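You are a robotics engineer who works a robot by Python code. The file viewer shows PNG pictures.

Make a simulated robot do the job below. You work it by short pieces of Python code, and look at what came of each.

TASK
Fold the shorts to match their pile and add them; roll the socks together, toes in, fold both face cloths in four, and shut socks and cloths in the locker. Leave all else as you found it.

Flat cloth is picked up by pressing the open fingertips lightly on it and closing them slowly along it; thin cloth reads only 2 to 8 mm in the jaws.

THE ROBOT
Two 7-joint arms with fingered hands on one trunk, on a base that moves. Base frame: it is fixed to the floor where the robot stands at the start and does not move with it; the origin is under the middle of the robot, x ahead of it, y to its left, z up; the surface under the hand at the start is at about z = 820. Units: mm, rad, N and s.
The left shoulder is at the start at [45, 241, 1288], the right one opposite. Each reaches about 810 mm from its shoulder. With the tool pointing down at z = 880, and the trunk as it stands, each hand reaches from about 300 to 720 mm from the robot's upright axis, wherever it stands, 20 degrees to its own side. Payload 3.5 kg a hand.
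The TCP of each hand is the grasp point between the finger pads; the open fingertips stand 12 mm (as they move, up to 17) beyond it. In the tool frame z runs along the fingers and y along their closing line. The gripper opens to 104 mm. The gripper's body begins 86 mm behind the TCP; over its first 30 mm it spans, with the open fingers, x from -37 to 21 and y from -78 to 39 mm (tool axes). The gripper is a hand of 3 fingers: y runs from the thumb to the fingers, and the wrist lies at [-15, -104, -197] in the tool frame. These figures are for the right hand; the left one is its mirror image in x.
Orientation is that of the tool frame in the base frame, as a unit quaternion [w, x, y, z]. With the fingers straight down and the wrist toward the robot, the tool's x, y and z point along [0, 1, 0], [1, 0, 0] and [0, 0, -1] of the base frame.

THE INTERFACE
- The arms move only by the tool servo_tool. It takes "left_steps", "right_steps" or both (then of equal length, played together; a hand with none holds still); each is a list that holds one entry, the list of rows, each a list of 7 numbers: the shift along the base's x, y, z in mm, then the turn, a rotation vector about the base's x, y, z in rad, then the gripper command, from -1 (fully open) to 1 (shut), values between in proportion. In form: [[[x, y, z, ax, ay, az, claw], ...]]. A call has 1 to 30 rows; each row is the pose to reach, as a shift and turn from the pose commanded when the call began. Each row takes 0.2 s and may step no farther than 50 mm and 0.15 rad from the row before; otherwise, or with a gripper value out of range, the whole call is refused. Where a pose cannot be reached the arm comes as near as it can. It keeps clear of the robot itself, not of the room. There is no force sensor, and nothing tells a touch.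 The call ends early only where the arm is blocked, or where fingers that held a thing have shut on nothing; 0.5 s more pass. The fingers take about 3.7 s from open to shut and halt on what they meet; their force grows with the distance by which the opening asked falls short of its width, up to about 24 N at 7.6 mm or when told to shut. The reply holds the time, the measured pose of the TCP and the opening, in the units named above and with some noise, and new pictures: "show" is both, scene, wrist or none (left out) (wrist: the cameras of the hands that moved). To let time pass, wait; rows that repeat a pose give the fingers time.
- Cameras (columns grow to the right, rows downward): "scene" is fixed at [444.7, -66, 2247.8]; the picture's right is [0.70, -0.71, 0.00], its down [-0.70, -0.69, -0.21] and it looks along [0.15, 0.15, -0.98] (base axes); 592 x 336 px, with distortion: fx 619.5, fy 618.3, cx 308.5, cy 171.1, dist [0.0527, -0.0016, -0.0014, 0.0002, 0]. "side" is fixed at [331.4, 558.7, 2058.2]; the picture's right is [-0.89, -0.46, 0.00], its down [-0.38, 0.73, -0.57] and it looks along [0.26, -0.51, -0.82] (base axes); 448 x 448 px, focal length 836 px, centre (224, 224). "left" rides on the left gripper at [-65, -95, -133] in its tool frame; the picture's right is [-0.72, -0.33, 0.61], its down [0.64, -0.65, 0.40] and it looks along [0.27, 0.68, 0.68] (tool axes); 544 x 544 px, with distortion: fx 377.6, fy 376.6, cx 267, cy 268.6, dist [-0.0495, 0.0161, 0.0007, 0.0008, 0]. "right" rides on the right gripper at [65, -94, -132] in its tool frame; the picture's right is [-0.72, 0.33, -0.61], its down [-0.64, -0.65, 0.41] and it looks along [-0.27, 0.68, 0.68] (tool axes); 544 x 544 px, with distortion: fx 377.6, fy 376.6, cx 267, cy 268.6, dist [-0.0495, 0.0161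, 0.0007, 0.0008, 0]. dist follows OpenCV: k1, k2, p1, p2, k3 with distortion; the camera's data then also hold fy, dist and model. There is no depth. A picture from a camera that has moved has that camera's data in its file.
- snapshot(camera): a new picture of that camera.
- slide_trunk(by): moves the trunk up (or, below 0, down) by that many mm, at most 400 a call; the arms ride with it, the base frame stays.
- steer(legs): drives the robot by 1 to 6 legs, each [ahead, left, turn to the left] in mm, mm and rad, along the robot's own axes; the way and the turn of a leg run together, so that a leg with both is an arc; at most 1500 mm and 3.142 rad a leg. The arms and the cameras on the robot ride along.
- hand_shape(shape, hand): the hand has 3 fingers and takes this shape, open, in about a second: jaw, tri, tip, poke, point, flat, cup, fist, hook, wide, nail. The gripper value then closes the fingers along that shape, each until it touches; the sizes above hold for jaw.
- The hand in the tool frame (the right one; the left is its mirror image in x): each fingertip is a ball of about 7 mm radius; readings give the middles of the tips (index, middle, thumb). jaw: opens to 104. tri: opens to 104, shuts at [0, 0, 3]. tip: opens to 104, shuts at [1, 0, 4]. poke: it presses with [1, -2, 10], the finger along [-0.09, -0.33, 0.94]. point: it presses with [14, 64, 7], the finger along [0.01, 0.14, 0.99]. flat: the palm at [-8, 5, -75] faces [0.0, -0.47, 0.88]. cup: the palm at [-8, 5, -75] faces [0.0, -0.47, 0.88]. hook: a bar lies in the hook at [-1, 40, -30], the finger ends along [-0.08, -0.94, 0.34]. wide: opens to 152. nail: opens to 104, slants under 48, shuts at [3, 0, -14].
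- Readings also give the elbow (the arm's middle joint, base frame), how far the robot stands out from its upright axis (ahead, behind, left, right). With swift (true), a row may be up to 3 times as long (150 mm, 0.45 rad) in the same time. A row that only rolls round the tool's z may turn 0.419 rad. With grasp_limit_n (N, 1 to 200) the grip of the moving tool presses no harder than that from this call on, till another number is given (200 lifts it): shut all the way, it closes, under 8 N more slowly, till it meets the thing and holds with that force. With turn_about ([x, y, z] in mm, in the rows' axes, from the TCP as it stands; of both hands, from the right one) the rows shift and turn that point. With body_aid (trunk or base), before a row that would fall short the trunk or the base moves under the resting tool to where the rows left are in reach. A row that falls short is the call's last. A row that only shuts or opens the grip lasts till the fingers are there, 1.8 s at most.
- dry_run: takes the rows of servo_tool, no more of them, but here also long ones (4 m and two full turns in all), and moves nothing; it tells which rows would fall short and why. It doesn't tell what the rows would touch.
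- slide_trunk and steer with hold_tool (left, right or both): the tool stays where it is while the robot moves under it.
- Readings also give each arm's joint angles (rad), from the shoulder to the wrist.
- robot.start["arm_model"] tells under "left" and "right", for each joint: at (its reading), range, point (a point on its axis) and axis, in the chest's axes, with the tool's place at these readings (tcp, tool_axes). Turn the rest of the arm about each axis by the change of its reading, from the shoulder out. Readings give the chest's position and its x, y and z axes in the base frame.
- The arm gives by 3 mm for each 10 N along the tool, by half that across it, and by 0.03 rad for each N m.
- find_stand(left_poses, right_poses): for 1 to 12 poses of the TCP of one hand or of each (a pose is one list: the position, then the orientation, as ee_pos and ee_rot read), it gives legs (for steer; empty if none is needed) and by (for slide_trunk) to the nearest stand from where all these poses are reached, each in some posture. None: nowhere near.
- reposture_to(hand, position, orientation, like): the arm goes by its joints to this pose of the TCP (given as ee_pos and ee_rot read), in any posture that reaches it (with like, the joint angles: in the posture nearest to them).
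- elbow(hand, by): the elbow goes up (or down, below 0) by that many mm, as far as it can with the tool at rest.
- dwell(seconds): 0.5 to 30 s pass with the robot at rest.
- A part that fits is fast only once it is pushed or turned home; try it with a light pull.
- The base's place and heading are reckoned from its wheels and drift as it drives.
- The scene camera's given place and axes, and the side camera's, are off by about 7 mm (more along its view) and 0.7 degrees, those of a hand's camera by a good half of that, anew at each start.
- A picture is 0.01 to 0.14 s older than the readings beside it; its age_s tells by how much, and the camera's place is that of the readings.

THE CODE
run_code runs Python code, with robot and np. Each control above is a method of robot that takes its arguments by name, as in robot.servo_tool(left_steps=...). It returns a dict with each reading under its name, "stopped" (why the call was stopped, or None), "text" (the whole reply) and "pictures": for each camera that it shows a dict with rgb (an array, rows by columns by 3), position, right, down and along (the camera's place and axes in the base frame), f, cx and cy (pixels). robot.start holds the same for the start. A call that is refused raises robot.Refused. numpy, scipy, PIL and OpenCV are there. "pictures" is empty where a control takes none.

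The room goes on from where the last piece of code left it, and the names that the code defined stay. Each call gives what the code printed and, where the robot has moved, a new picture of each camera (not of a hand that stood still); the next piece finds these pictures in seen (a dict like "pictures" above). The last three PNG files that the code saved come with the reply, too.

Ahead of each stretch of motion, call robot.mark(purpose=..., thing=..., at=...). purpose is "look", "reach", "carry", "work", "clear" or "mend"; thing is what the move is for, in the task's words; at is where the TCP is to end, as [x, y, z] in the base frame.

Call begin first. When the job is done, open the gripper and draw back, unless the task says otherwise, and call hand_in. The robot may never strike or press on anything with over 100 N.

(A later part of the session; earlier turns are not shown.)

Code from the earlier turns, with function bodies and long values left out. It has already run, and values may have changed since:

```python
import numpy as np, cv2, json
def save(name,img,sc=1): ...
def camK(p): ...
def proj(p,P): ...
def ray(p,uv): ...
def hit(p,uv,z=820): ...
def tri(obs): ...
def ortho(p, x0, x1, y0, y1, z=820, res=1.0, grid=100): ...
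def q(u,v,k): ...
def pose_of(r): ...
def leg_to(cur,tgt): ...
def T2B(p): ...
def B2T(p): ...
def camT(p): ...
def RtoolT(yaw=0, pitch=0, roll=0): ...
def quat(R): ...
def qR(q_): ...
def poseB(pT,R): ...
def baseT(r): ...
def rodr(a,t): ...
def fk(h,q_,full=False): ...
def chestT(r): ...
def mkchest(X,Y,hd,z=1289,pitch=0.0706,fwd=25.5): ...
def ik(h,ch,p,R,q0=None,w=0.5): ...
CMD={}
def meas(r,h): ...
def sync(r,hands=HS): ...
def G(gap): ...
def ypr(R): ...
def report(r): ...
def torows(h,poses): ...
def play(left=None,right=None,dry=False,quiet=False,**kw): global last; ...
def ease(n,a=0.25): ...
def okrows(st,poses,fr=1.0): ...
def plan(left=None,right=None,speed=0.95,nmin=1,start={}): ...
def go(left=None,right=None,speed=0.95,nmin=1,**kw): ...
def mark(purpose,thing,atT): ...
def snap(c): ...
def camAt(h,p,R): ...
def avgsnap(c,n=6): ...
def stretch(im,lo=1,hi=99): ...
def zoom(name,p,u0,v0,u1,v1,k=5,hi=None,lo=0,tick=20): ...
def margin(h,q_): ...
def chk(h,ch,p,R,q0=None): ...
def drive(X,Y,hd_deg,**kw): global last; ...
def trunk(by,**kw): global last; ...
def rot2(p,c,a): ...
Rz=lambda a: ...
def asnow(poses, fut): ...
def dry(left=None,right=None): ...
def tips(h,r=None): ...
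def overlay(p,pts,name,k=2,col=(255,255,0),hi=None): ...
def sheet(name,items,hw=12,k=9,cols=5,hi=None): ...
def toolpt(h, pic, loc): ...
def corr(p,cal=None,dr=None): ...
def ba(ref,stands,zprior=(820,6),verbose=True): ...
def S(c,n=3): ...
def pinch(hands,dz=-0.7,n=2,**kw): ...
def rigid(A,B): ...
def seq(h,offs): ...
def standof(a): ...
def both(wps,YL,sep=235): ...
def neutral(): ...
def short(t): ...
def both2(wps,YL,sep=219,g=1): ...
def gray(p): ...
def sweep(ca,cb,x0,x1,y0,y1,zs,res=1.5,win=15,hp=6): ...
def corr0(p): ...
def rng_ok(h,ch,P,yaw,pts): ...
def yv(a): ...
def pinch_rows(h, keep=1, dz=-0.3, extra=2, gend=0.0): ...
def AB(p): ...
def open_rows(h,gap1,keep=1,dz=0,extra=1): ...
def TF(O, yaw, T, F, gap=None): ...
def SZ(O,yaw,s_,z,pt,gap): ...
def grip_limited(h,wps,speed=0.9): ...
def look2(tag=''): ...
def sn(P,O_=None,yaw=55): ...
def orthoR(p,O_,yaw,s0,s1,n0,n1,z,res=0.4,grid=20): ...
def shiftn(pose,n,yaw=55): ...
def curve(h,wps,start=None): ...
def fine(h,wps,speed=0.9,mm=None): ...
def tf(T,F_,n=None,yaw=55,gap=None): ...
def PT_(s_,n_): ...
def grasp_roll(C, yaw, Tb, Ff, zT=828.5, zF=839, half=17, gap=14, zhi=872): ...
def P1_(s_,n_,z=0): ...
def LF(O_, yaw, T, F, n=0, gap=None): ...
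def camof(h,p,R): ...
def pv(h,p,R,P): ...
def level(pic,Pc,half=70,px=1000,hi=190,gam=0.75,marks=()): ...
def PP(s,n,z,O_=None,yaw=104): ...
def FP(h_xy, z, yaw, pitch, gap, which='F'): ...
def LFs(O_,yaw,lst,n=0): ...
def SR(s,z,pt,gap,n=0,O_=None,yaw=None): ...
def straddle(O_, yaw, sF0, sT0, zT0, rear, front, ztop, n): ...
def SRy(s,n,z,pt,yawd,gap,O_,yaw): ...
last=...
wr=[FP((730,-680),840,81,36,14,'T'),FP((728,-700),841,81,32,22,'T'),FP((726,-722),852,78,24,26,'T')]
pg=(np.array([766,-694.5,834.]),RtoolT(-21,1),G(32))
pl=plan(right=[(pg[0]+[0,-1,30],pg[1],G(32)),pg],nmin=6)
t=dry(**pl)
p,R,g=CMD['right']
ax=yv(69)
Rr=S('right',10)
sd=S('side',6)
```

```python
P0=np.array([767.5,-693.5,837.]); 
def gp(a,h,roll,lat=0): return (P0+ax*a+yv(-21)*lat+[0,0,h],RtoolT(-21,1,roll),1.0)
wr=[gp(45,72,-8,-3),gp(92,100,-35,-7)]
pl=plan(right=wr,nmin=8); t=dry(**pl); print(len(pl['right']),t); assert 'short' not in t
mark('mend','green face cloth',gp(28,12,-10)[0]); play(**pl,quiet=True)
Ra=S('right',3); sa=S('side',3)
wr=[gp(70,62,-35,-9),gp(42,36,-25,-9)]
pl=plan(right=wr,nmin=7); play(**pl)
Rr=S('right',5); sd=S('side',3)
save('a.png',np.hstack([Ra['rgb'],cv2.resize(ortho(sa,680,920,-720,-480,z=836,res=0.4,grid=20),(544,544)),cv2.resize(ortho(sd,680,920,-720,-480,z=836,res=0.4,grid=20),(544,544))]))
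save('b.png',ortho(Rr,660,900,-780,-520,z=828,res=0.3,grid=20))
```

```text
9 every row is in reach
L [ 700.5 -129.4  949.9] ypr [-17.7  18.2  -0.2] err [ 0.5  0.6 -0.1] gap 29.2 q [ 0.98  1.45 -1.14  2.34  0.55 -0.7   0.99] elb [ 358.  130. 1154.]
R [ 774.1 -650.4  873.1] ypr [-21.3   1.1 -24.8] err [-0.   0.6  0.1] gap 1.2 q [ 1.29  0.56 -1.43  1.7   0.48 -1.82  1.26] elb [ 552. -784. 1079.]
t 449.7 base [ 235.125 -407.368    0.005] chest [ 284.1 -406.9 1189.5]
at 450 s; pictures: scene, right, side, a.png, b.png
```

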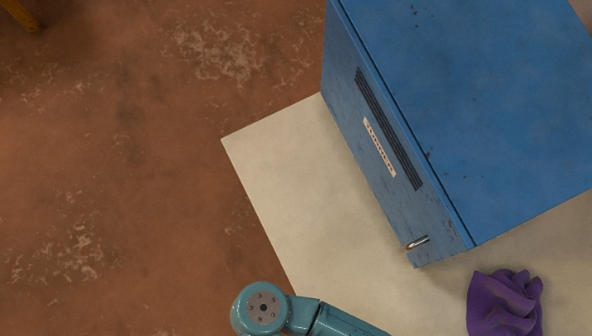

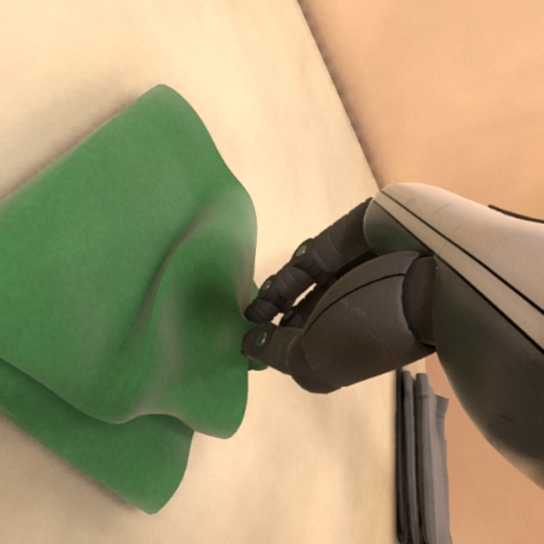

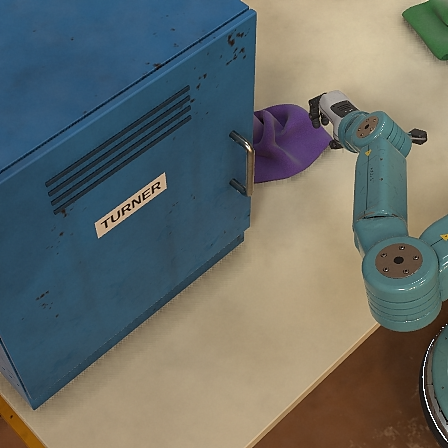

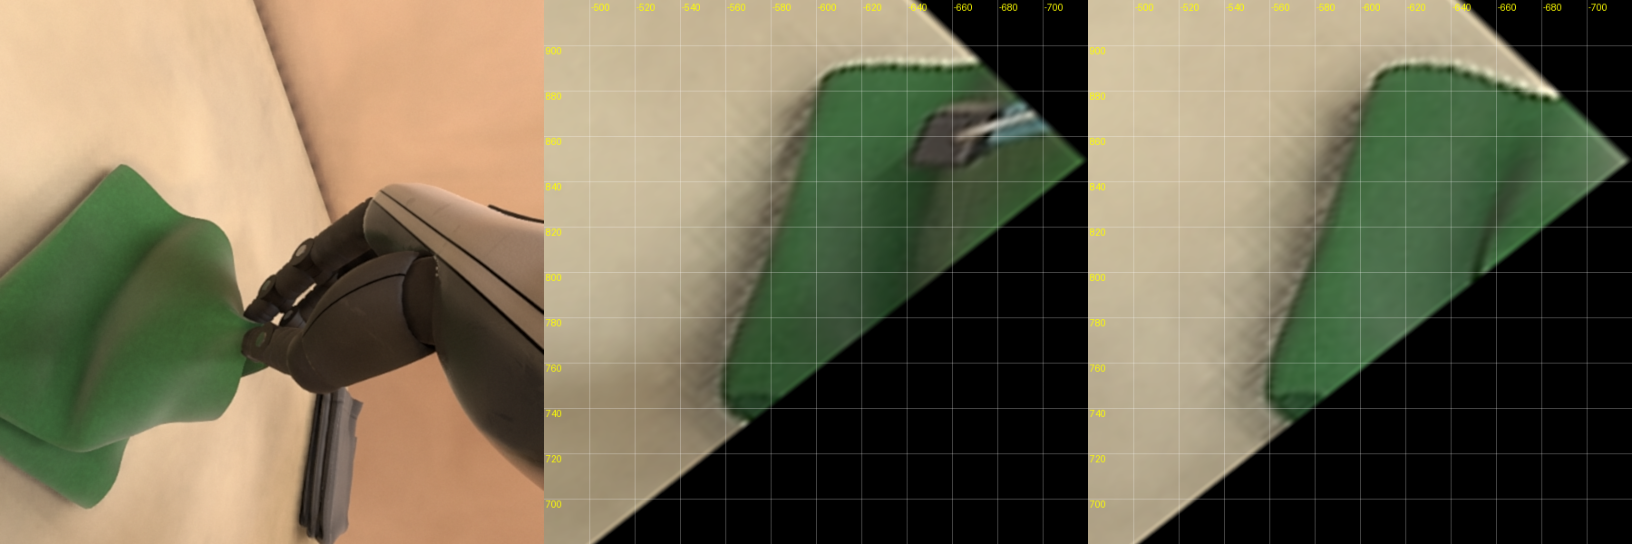

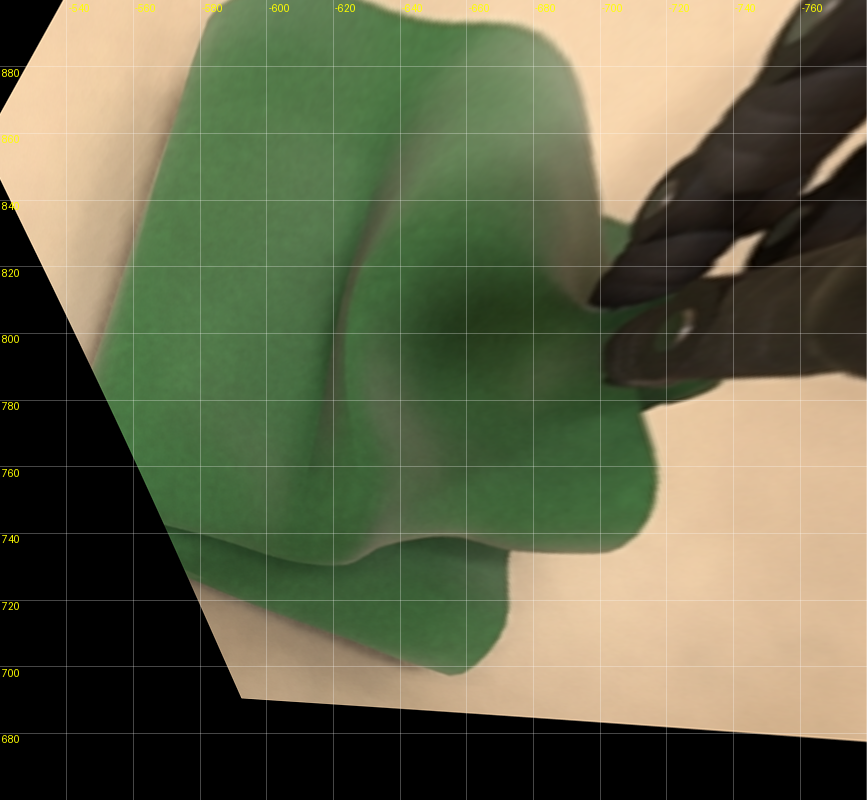

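```python
ps=S('side',4); pc=S('scene',4); pl=S('left',3); pr=S('right',3)
save('a.png',ortho(ps,600,1000,-850,-400,z=835,res=0.6,grid=50))
save('b.png',pl['rgb'],2)
save('c.png',pr['rgb'],2)
```

```text
at 450 s; pictures: a.png, b.png, c.png
```

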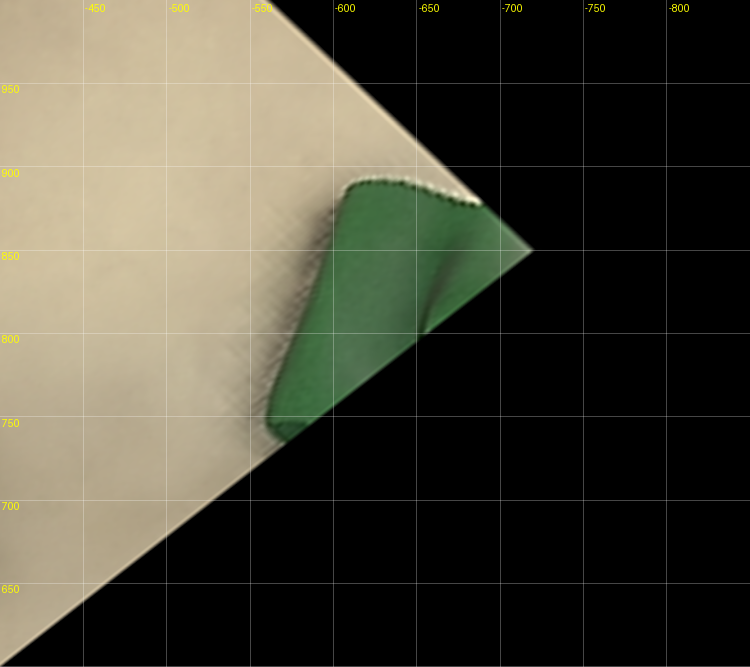

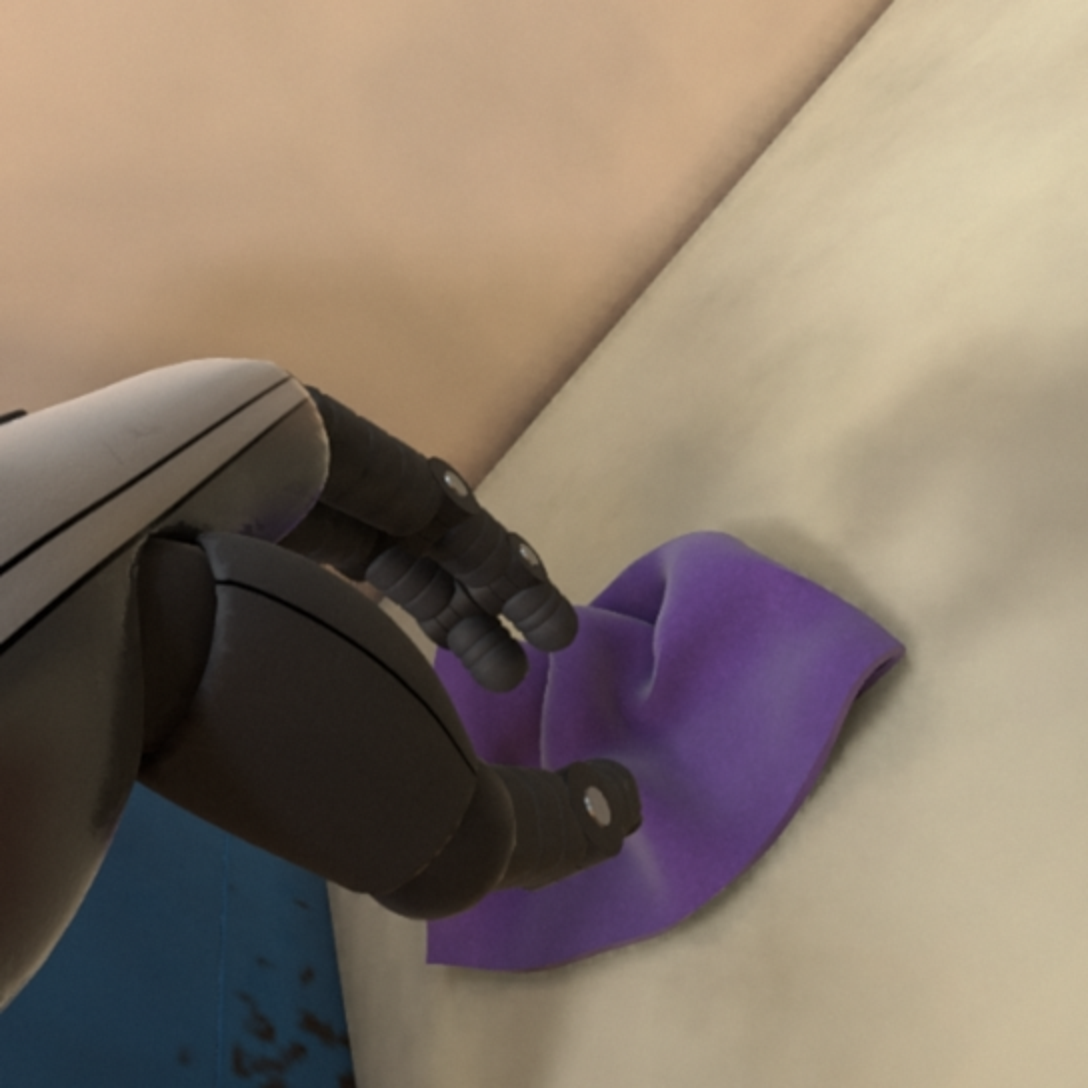

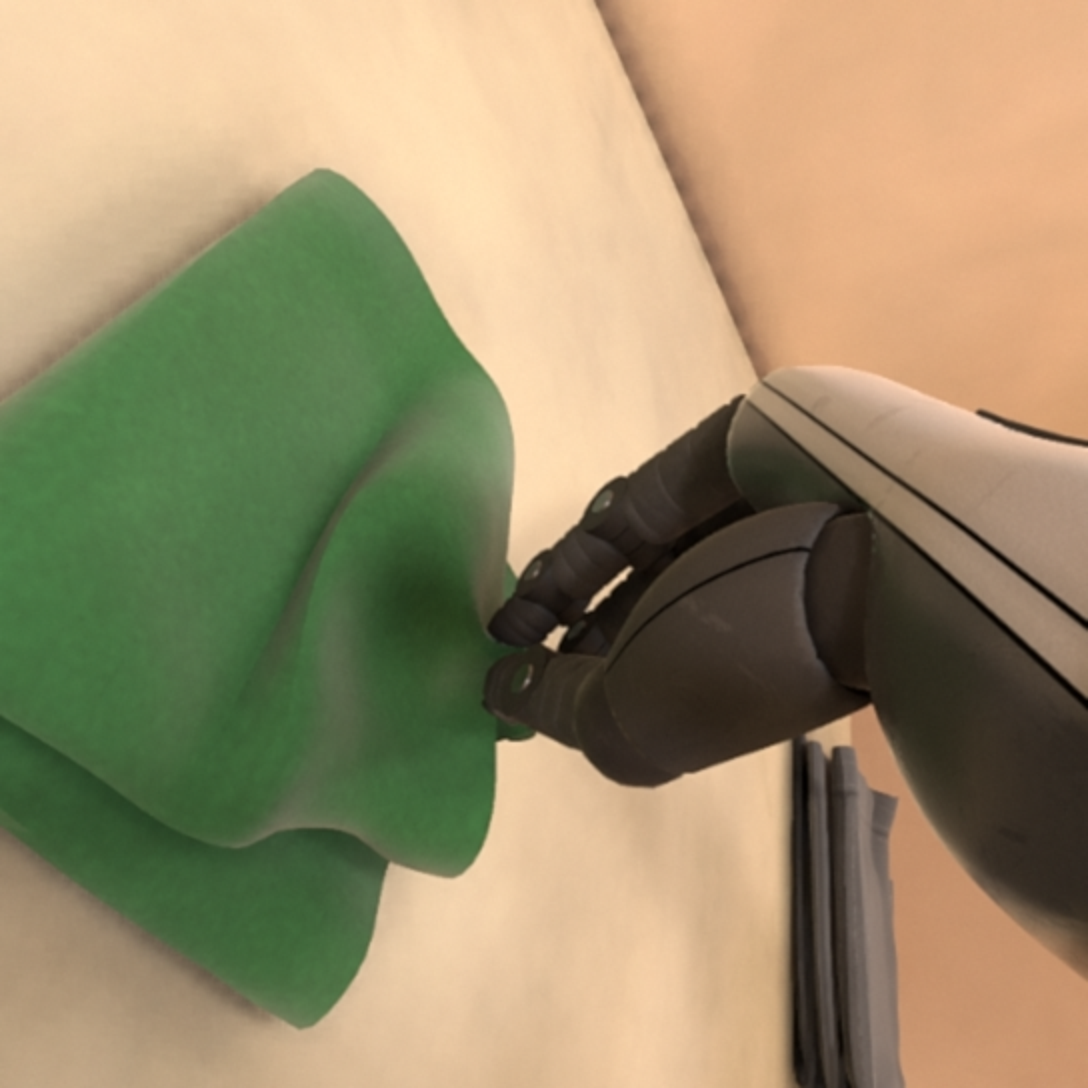

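```python
wps=[gp(98,104,-40,-9),gp(158,143,-50,-9),gp(184,126,-50,-9)]
pl1=plan(right=wps,nmin=12)
print(dry(**pl1))
mark('mend','green face cloth',gp(184,126,-50,-9)[0])
t=dry(**pl1); assert 'short' not in t
play(**pl1)
ps=S('side',4); pr=S('right',3)
save('a.png',ortho(ps,600,1000,-850,-400,z=825,res=0.6,grid=50))
save('c.png',pr['rgb'],2)
pc=S('scene',4)
save('b.png',ortho(pc,600,1000,-850,-400,z=825,res=0.6,grid=50))
```

```text
every row is in reach
L [ 700.5 -129.5  950. ] ypr [-17.7  18.2  -0.2] err [0.5 0.5 0. ] gap 29.2 q [ 0.98  1.45 -1.14  2.34  0.55 -0.7   0.99] elb [ 358.  130. 1154.]
R [ 825.4 -517.6  963.3] ypr [-20.9   1.3 -49.8] err [0.3 0.9 0.3] gap 1.2 q [ 1.6  -0.23 -1.75  0.7   0.7  -1.9   0.92] elb [ 589. -551. 1149.]
t 452.6 base [ 235.125 -407.368    0.005] chest [ 284.1 -406.9 1189.4]
at 453 s; pictures: scene, right, side, a.png, c.png, b.png
```

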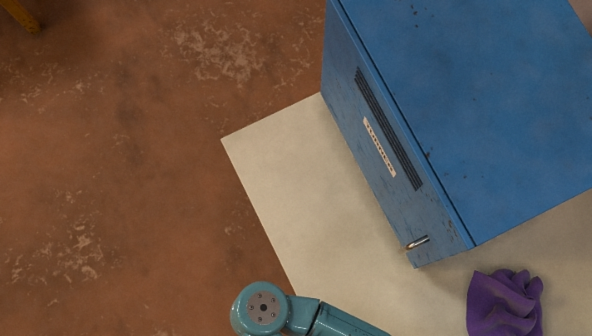

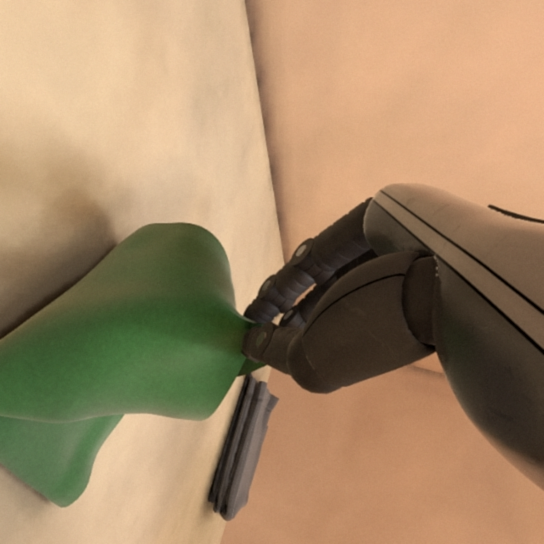

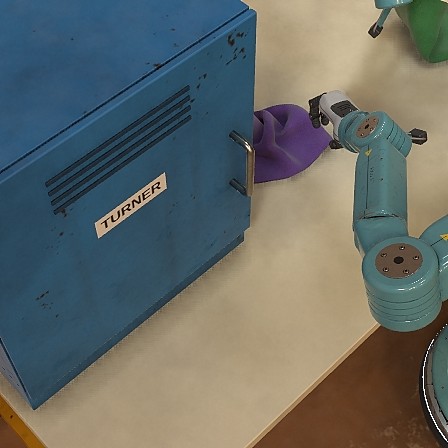

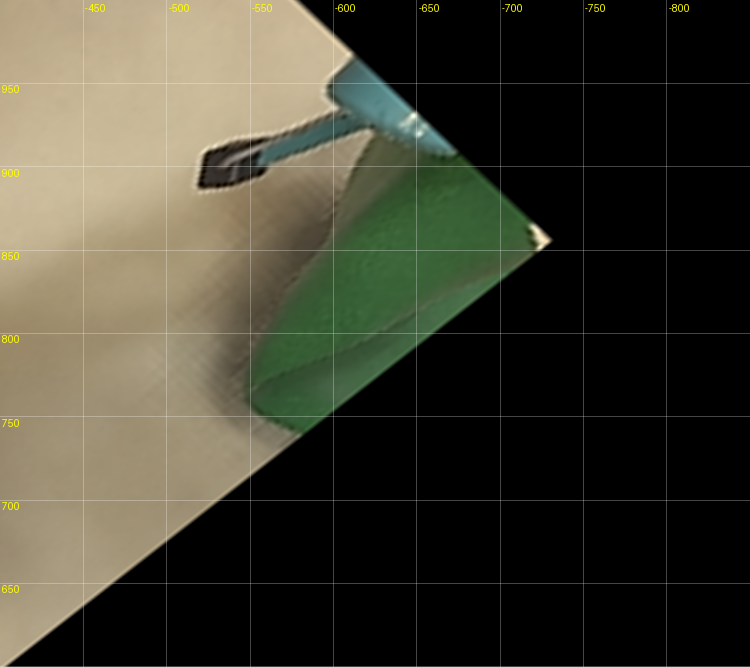

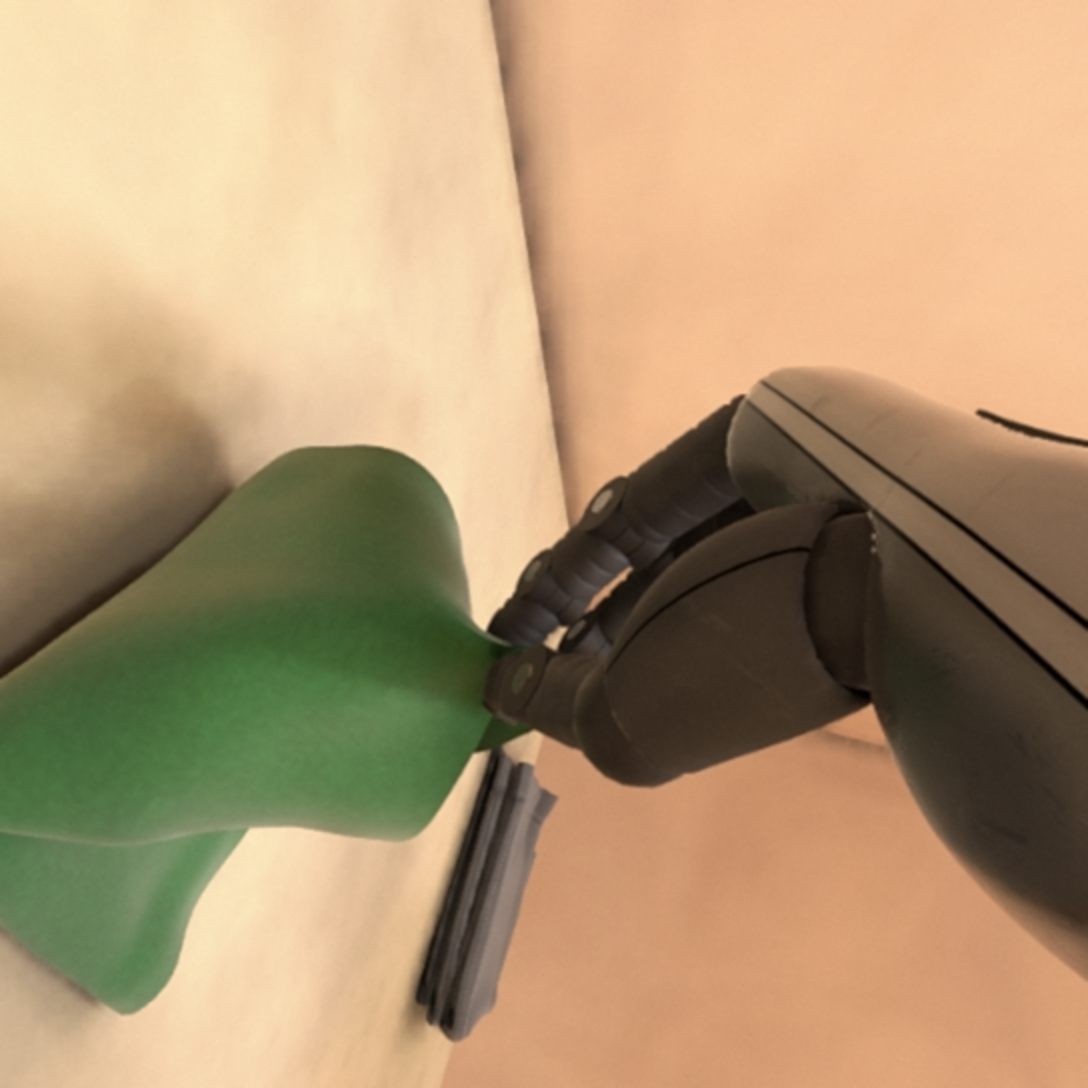

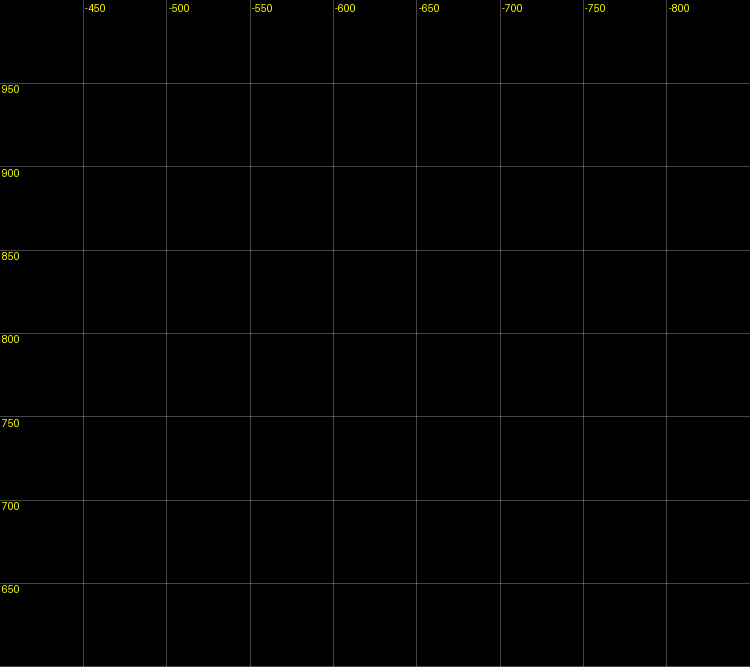

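```python
print(hit(pr,(63,506),826), hit(pr,(0,463),826), hit(pr,(122,415),826))
save('a.png',ortho(pr,620,950,-800,-470,z=827,res=0.4,grid=50))
```

```text
[ 695.91206586 -663.47122758  826.        ] [ 728.55296032 -574.1868964   826.        ] [ 768.00981363 -696.43987266  826.        ]
at 453 s; pictures: a.png
```

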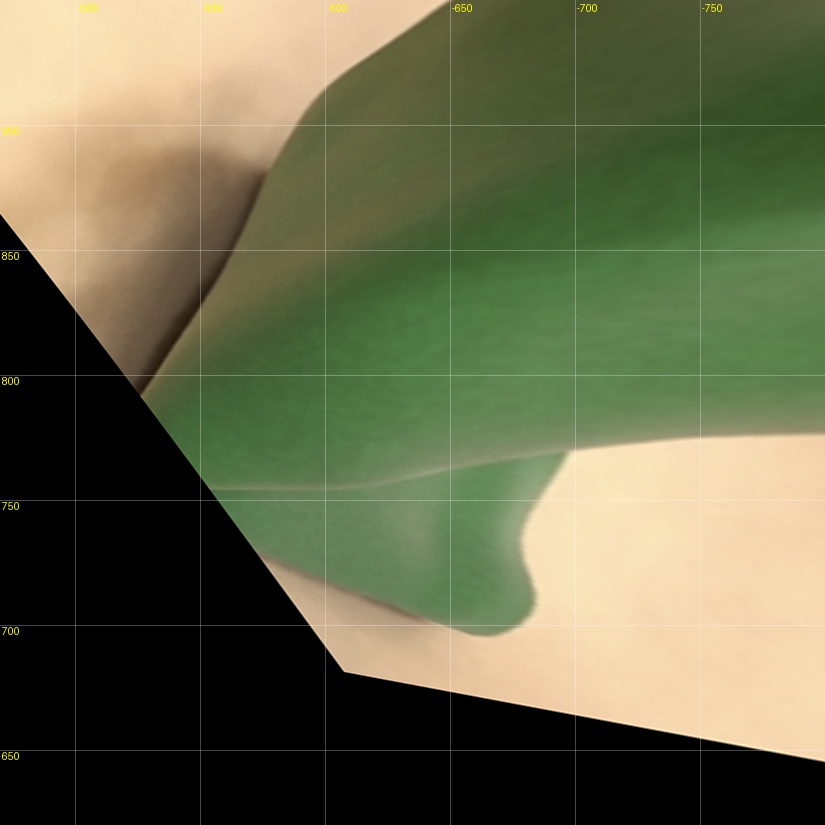

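```python
wps=[gp(148,104,-45,-9),gp(100,66,-35,-9),gp(52,32,-20,-9)]
pl1=plan(right=wps,nmin=12)
t=dry(**pl1); assert 'short' not in t
mark('work','green face cloth',gp(52,32,-20,-9)[0])
play(**pl1)
ps=S('side',4); pr=S('right',3)
save('a.png',ortho(ps,600,1000,-850,-400,z=835,res=0.6,grid=50))
save('c.png',pr['rgb'],2)
save('b.png',ortho(pr,620,950,-800,-470,z=835,res=0.4,grid=50))
```

```text
L [ 700.4 -129.5  949.9] ypr [-17.7  18.2  -0.2] err [ 0.4  0.5 -0.1] gap 29.2 q [ 0.99  1.45 -1.14  2.34  0.55 -0.7   0.99] elb [ 358.  130. 1153.]
R [ 777.4 -640.5  869.4] ypr [-21.3   1.1 -20.2] err [-0.3  1.3  0.4] gap 1.2 q [ 1.45  0.59 -1.64  1.72  0.64 -1.69  1.44] elb [ 562. -791. 1114.]
t 455.6 base [ 235.125 -407.368    0.005] chest [ 284.5 -406.9 1188.3]
at 456 s; pictures: scene, right, side, a.png, c.png, b.png
```

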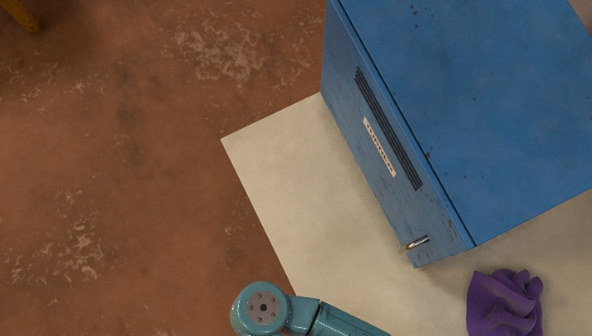

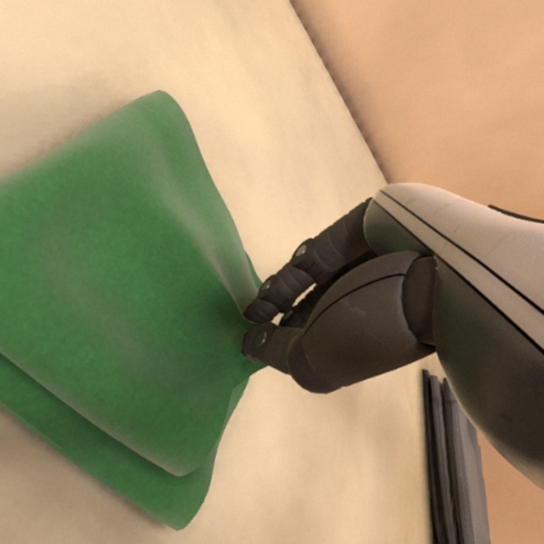

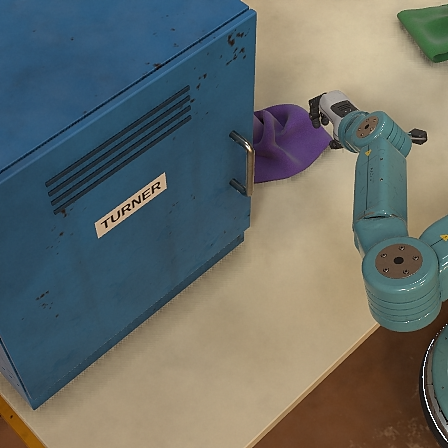

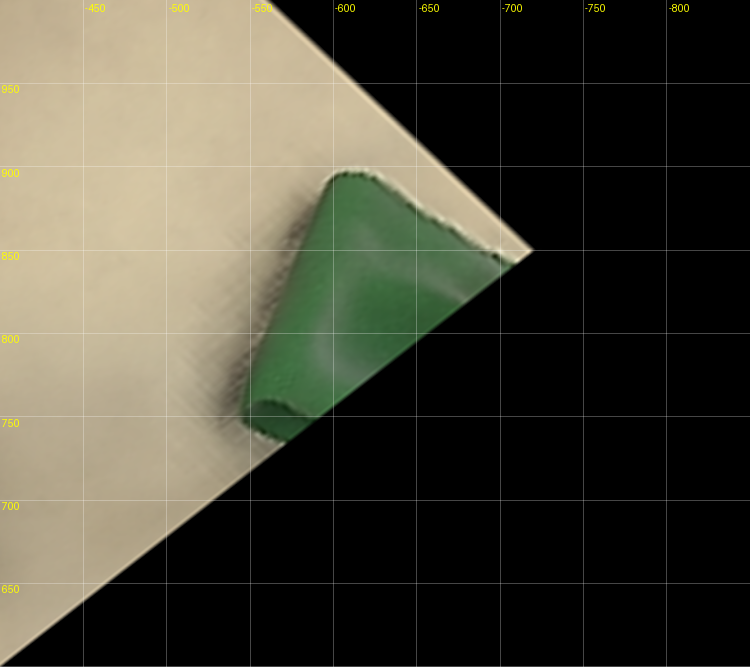

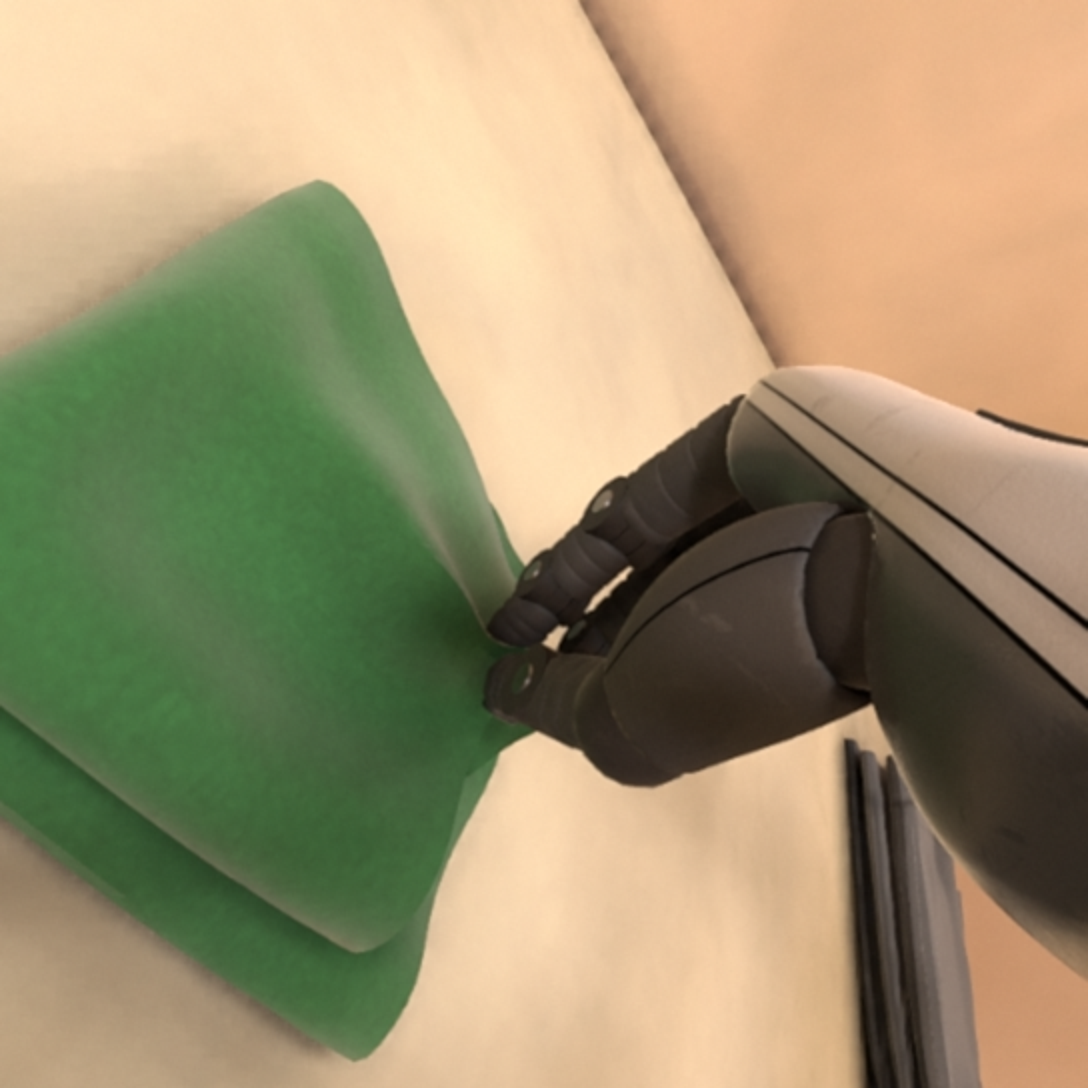

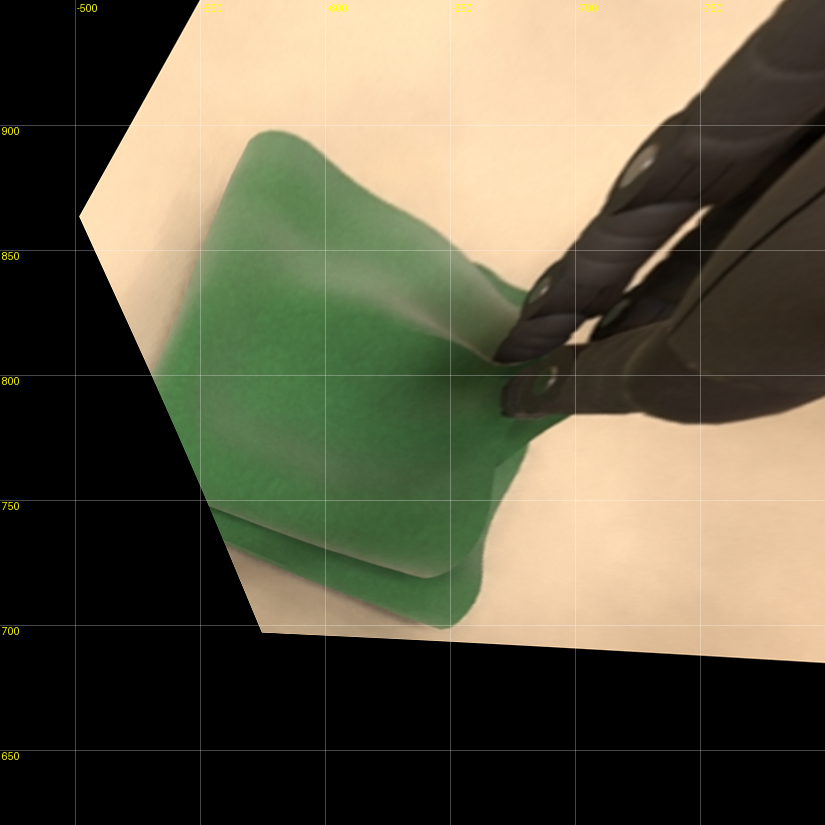

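```python
rows=fine('right',[gp(38,20,-14,-10),gp(29,11,-6,-11)],mm=10)
mark('work','green face cloth',rows[-1][0])
play(right=rows,quiet=True)
mark('clear','green face cloth',rows[-1][0]+[0,0,60])
play(right=open_rows('right',28,keep=0,dz=4),quiet=True)
p,R,g=CMD['right']
go(right=[(p+[0,0,35],R,g),(p+[-20,10,85],RtoolT(-15,5,0),g)],nmin=6)
ps=S('side',4); pr=S('right',3)
save('a.png',ortho(ps,600,1000,-850,-400,z=835,res=0.6,grid=50))
save('c.png',pr['rgb'],2)
save('b.png',ortho(pr,620,950,-800,-470,z=835,res=0.4,grid=50))
```

```text
L [ 700.5 -129.5  949.8] ypr [-17.7  18.2  -0.2] err [ 0.5  0.5 -0.2] gap 29.2 q [ 0.99  1.45 -1.14  2.34  0.55 -0.7   0.99] elb [ 358.  130. 1154.]
R [ 747.7 -651.7  936.7] ypr [-15.2   4.9   0. ] err [ 0.   0.7 -0.3] gap 29.2 q [ 1.46  0.97 -1.5   2.14  0.65 -1.46  1.5 ] elb [ 493. -879. 1140.]
t 461.8 base [ 235.125 -407.368    0.005] chest [ 284.2 -406.9 1189.2]
at 462 s; pictures: scene, right, side, a.png, c.png, b.png
```

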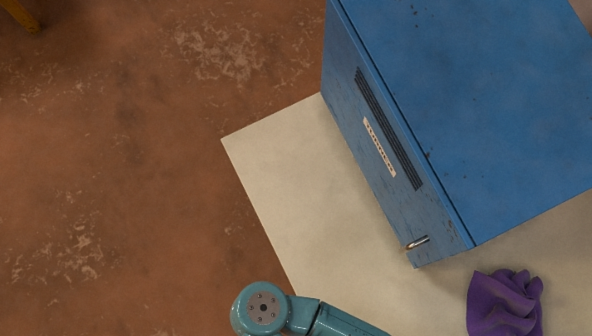

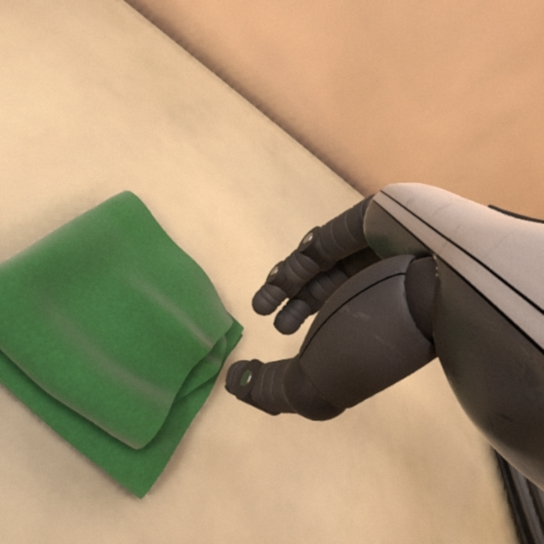

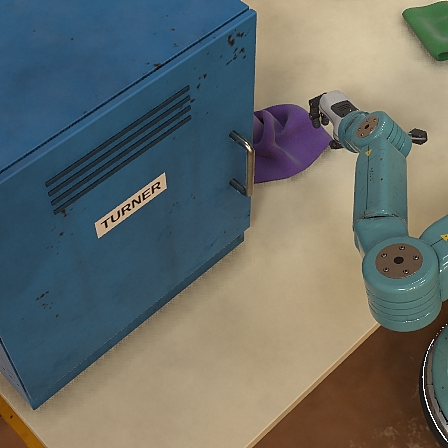

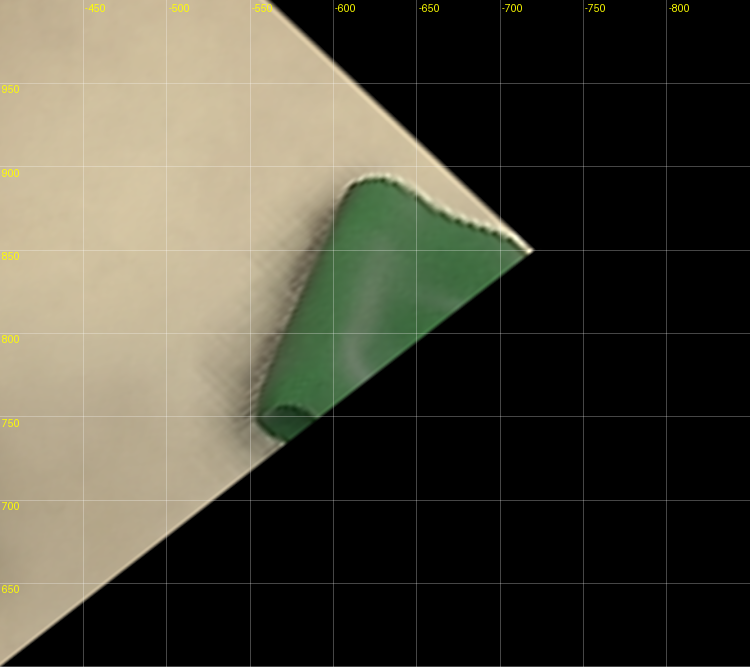

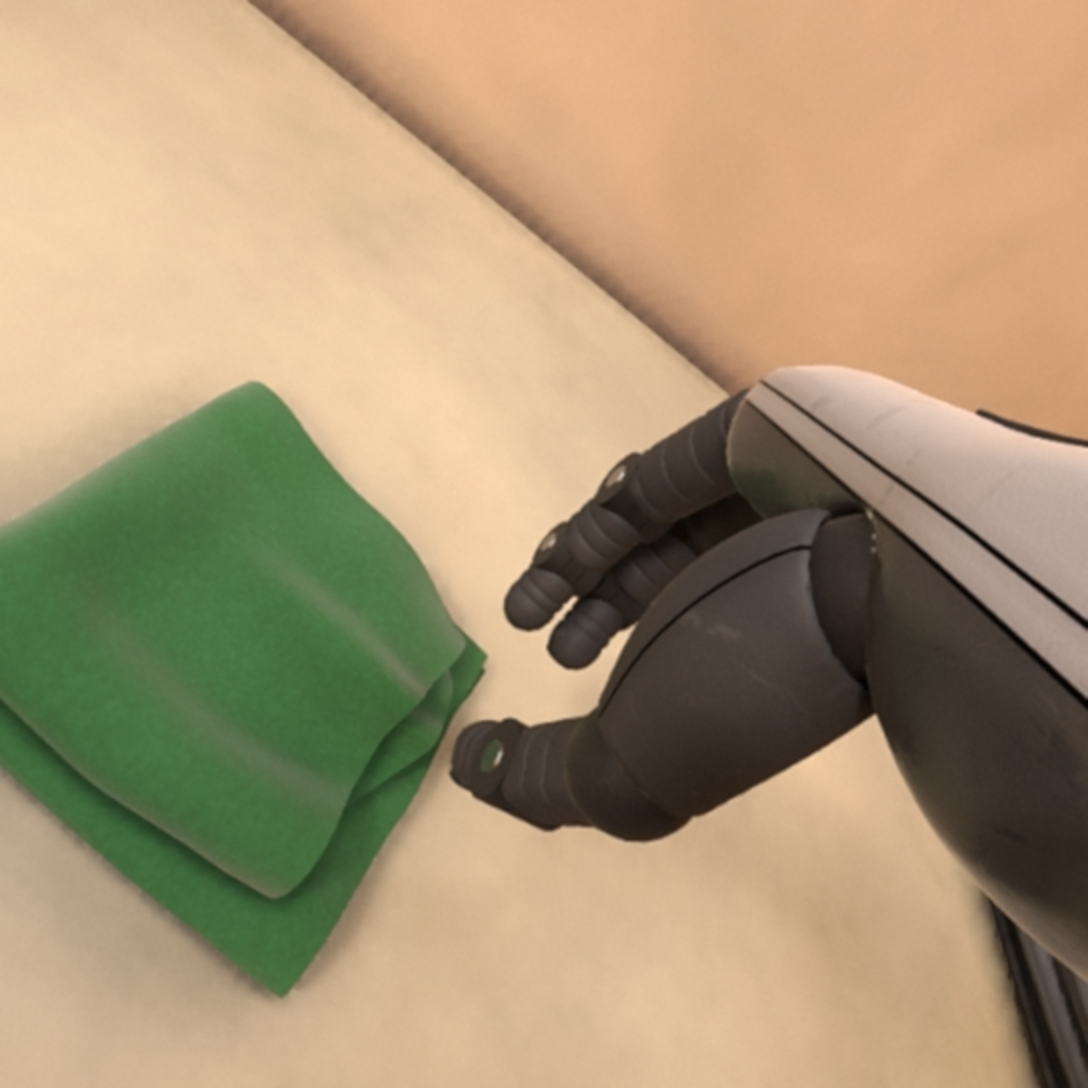

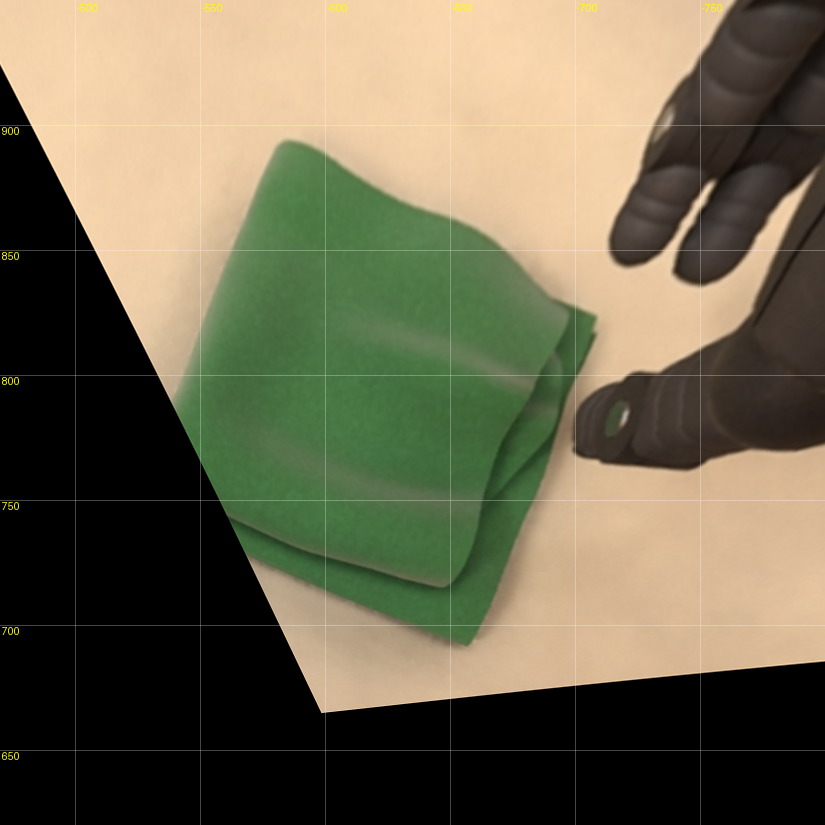

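```python
pc=S('scene',6); ps=S('side',6); pl=S('left',4)
def bright(im,hi=150,gam=0.7): return (np.clip(im.astype(float)/hi,0,1)**gam*255).astype(np.uint8)
save('a.png',bright(ortho(pc,680,980,-300,80,z=845,res=0.35,grid=50)))
save('b.png',bright(ortho(ps,680,980,-300,80,z=845,res=0.35,grid=50),190))
save('c.png',level(pl,(820,-120,840),half=170,px=1100,hi=200))
```

```text
at 462 s; pictures: a.png, b.png, c.png
```

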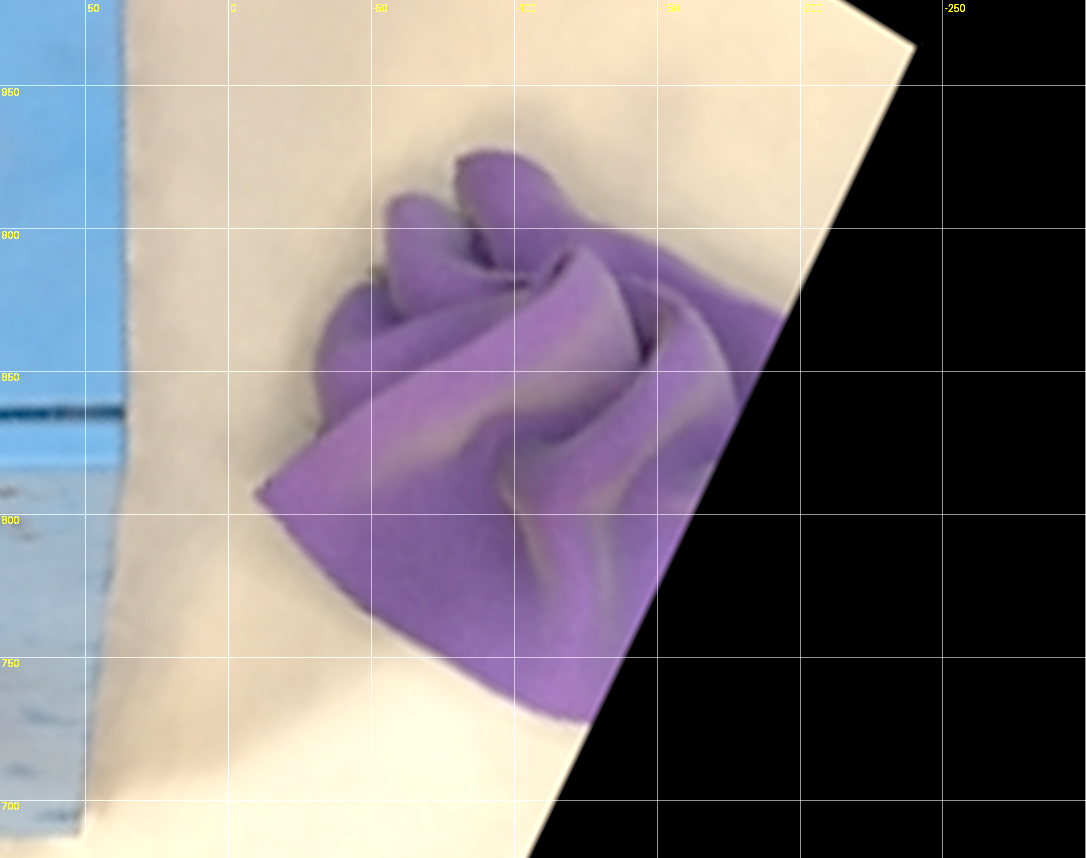

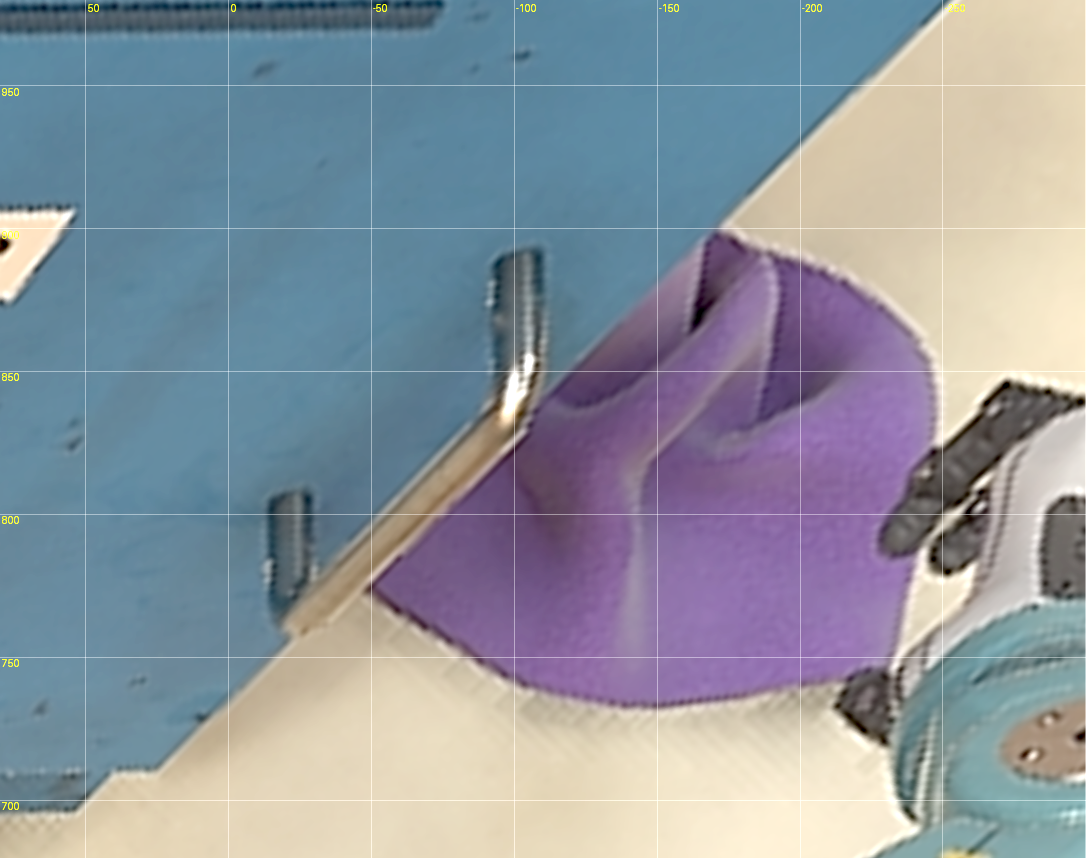

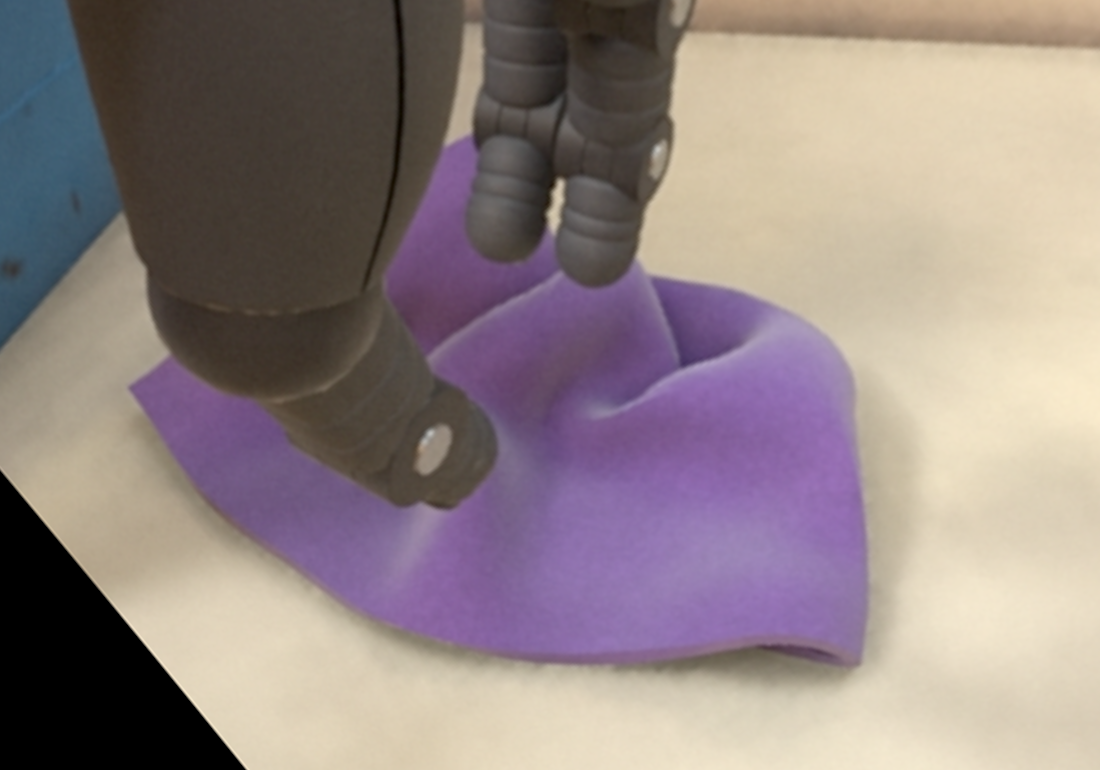

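```python
pts=[(214,481),(240,484),(270,485),(300,479),(340,463),(375,434),(400,400),(420,360),(435,338),(452,326)]
E=np.array([hit(pl,uv,827) for uv in pts]); print(E.round(0)); print(np.linalg.norm(np.diff(E,axis=0),axis=1).sum())
```

```text
[[ 816.   17.  827.]
 [ 789.   -7.  827.]
 [ 765.  -32.  827.]
 [ 747.  -55.  827.]
 [ 731.  -87.  827.]
 [ 725. -118.  827.]
 [ 728. -145.  827.]
 [ 736. -175.  827.]
 [ 738. -194.  827.]
 [ 734. -207.  827.]]
258.1407111933675
at 462 s; pictures: none, as the robot has not moved
```

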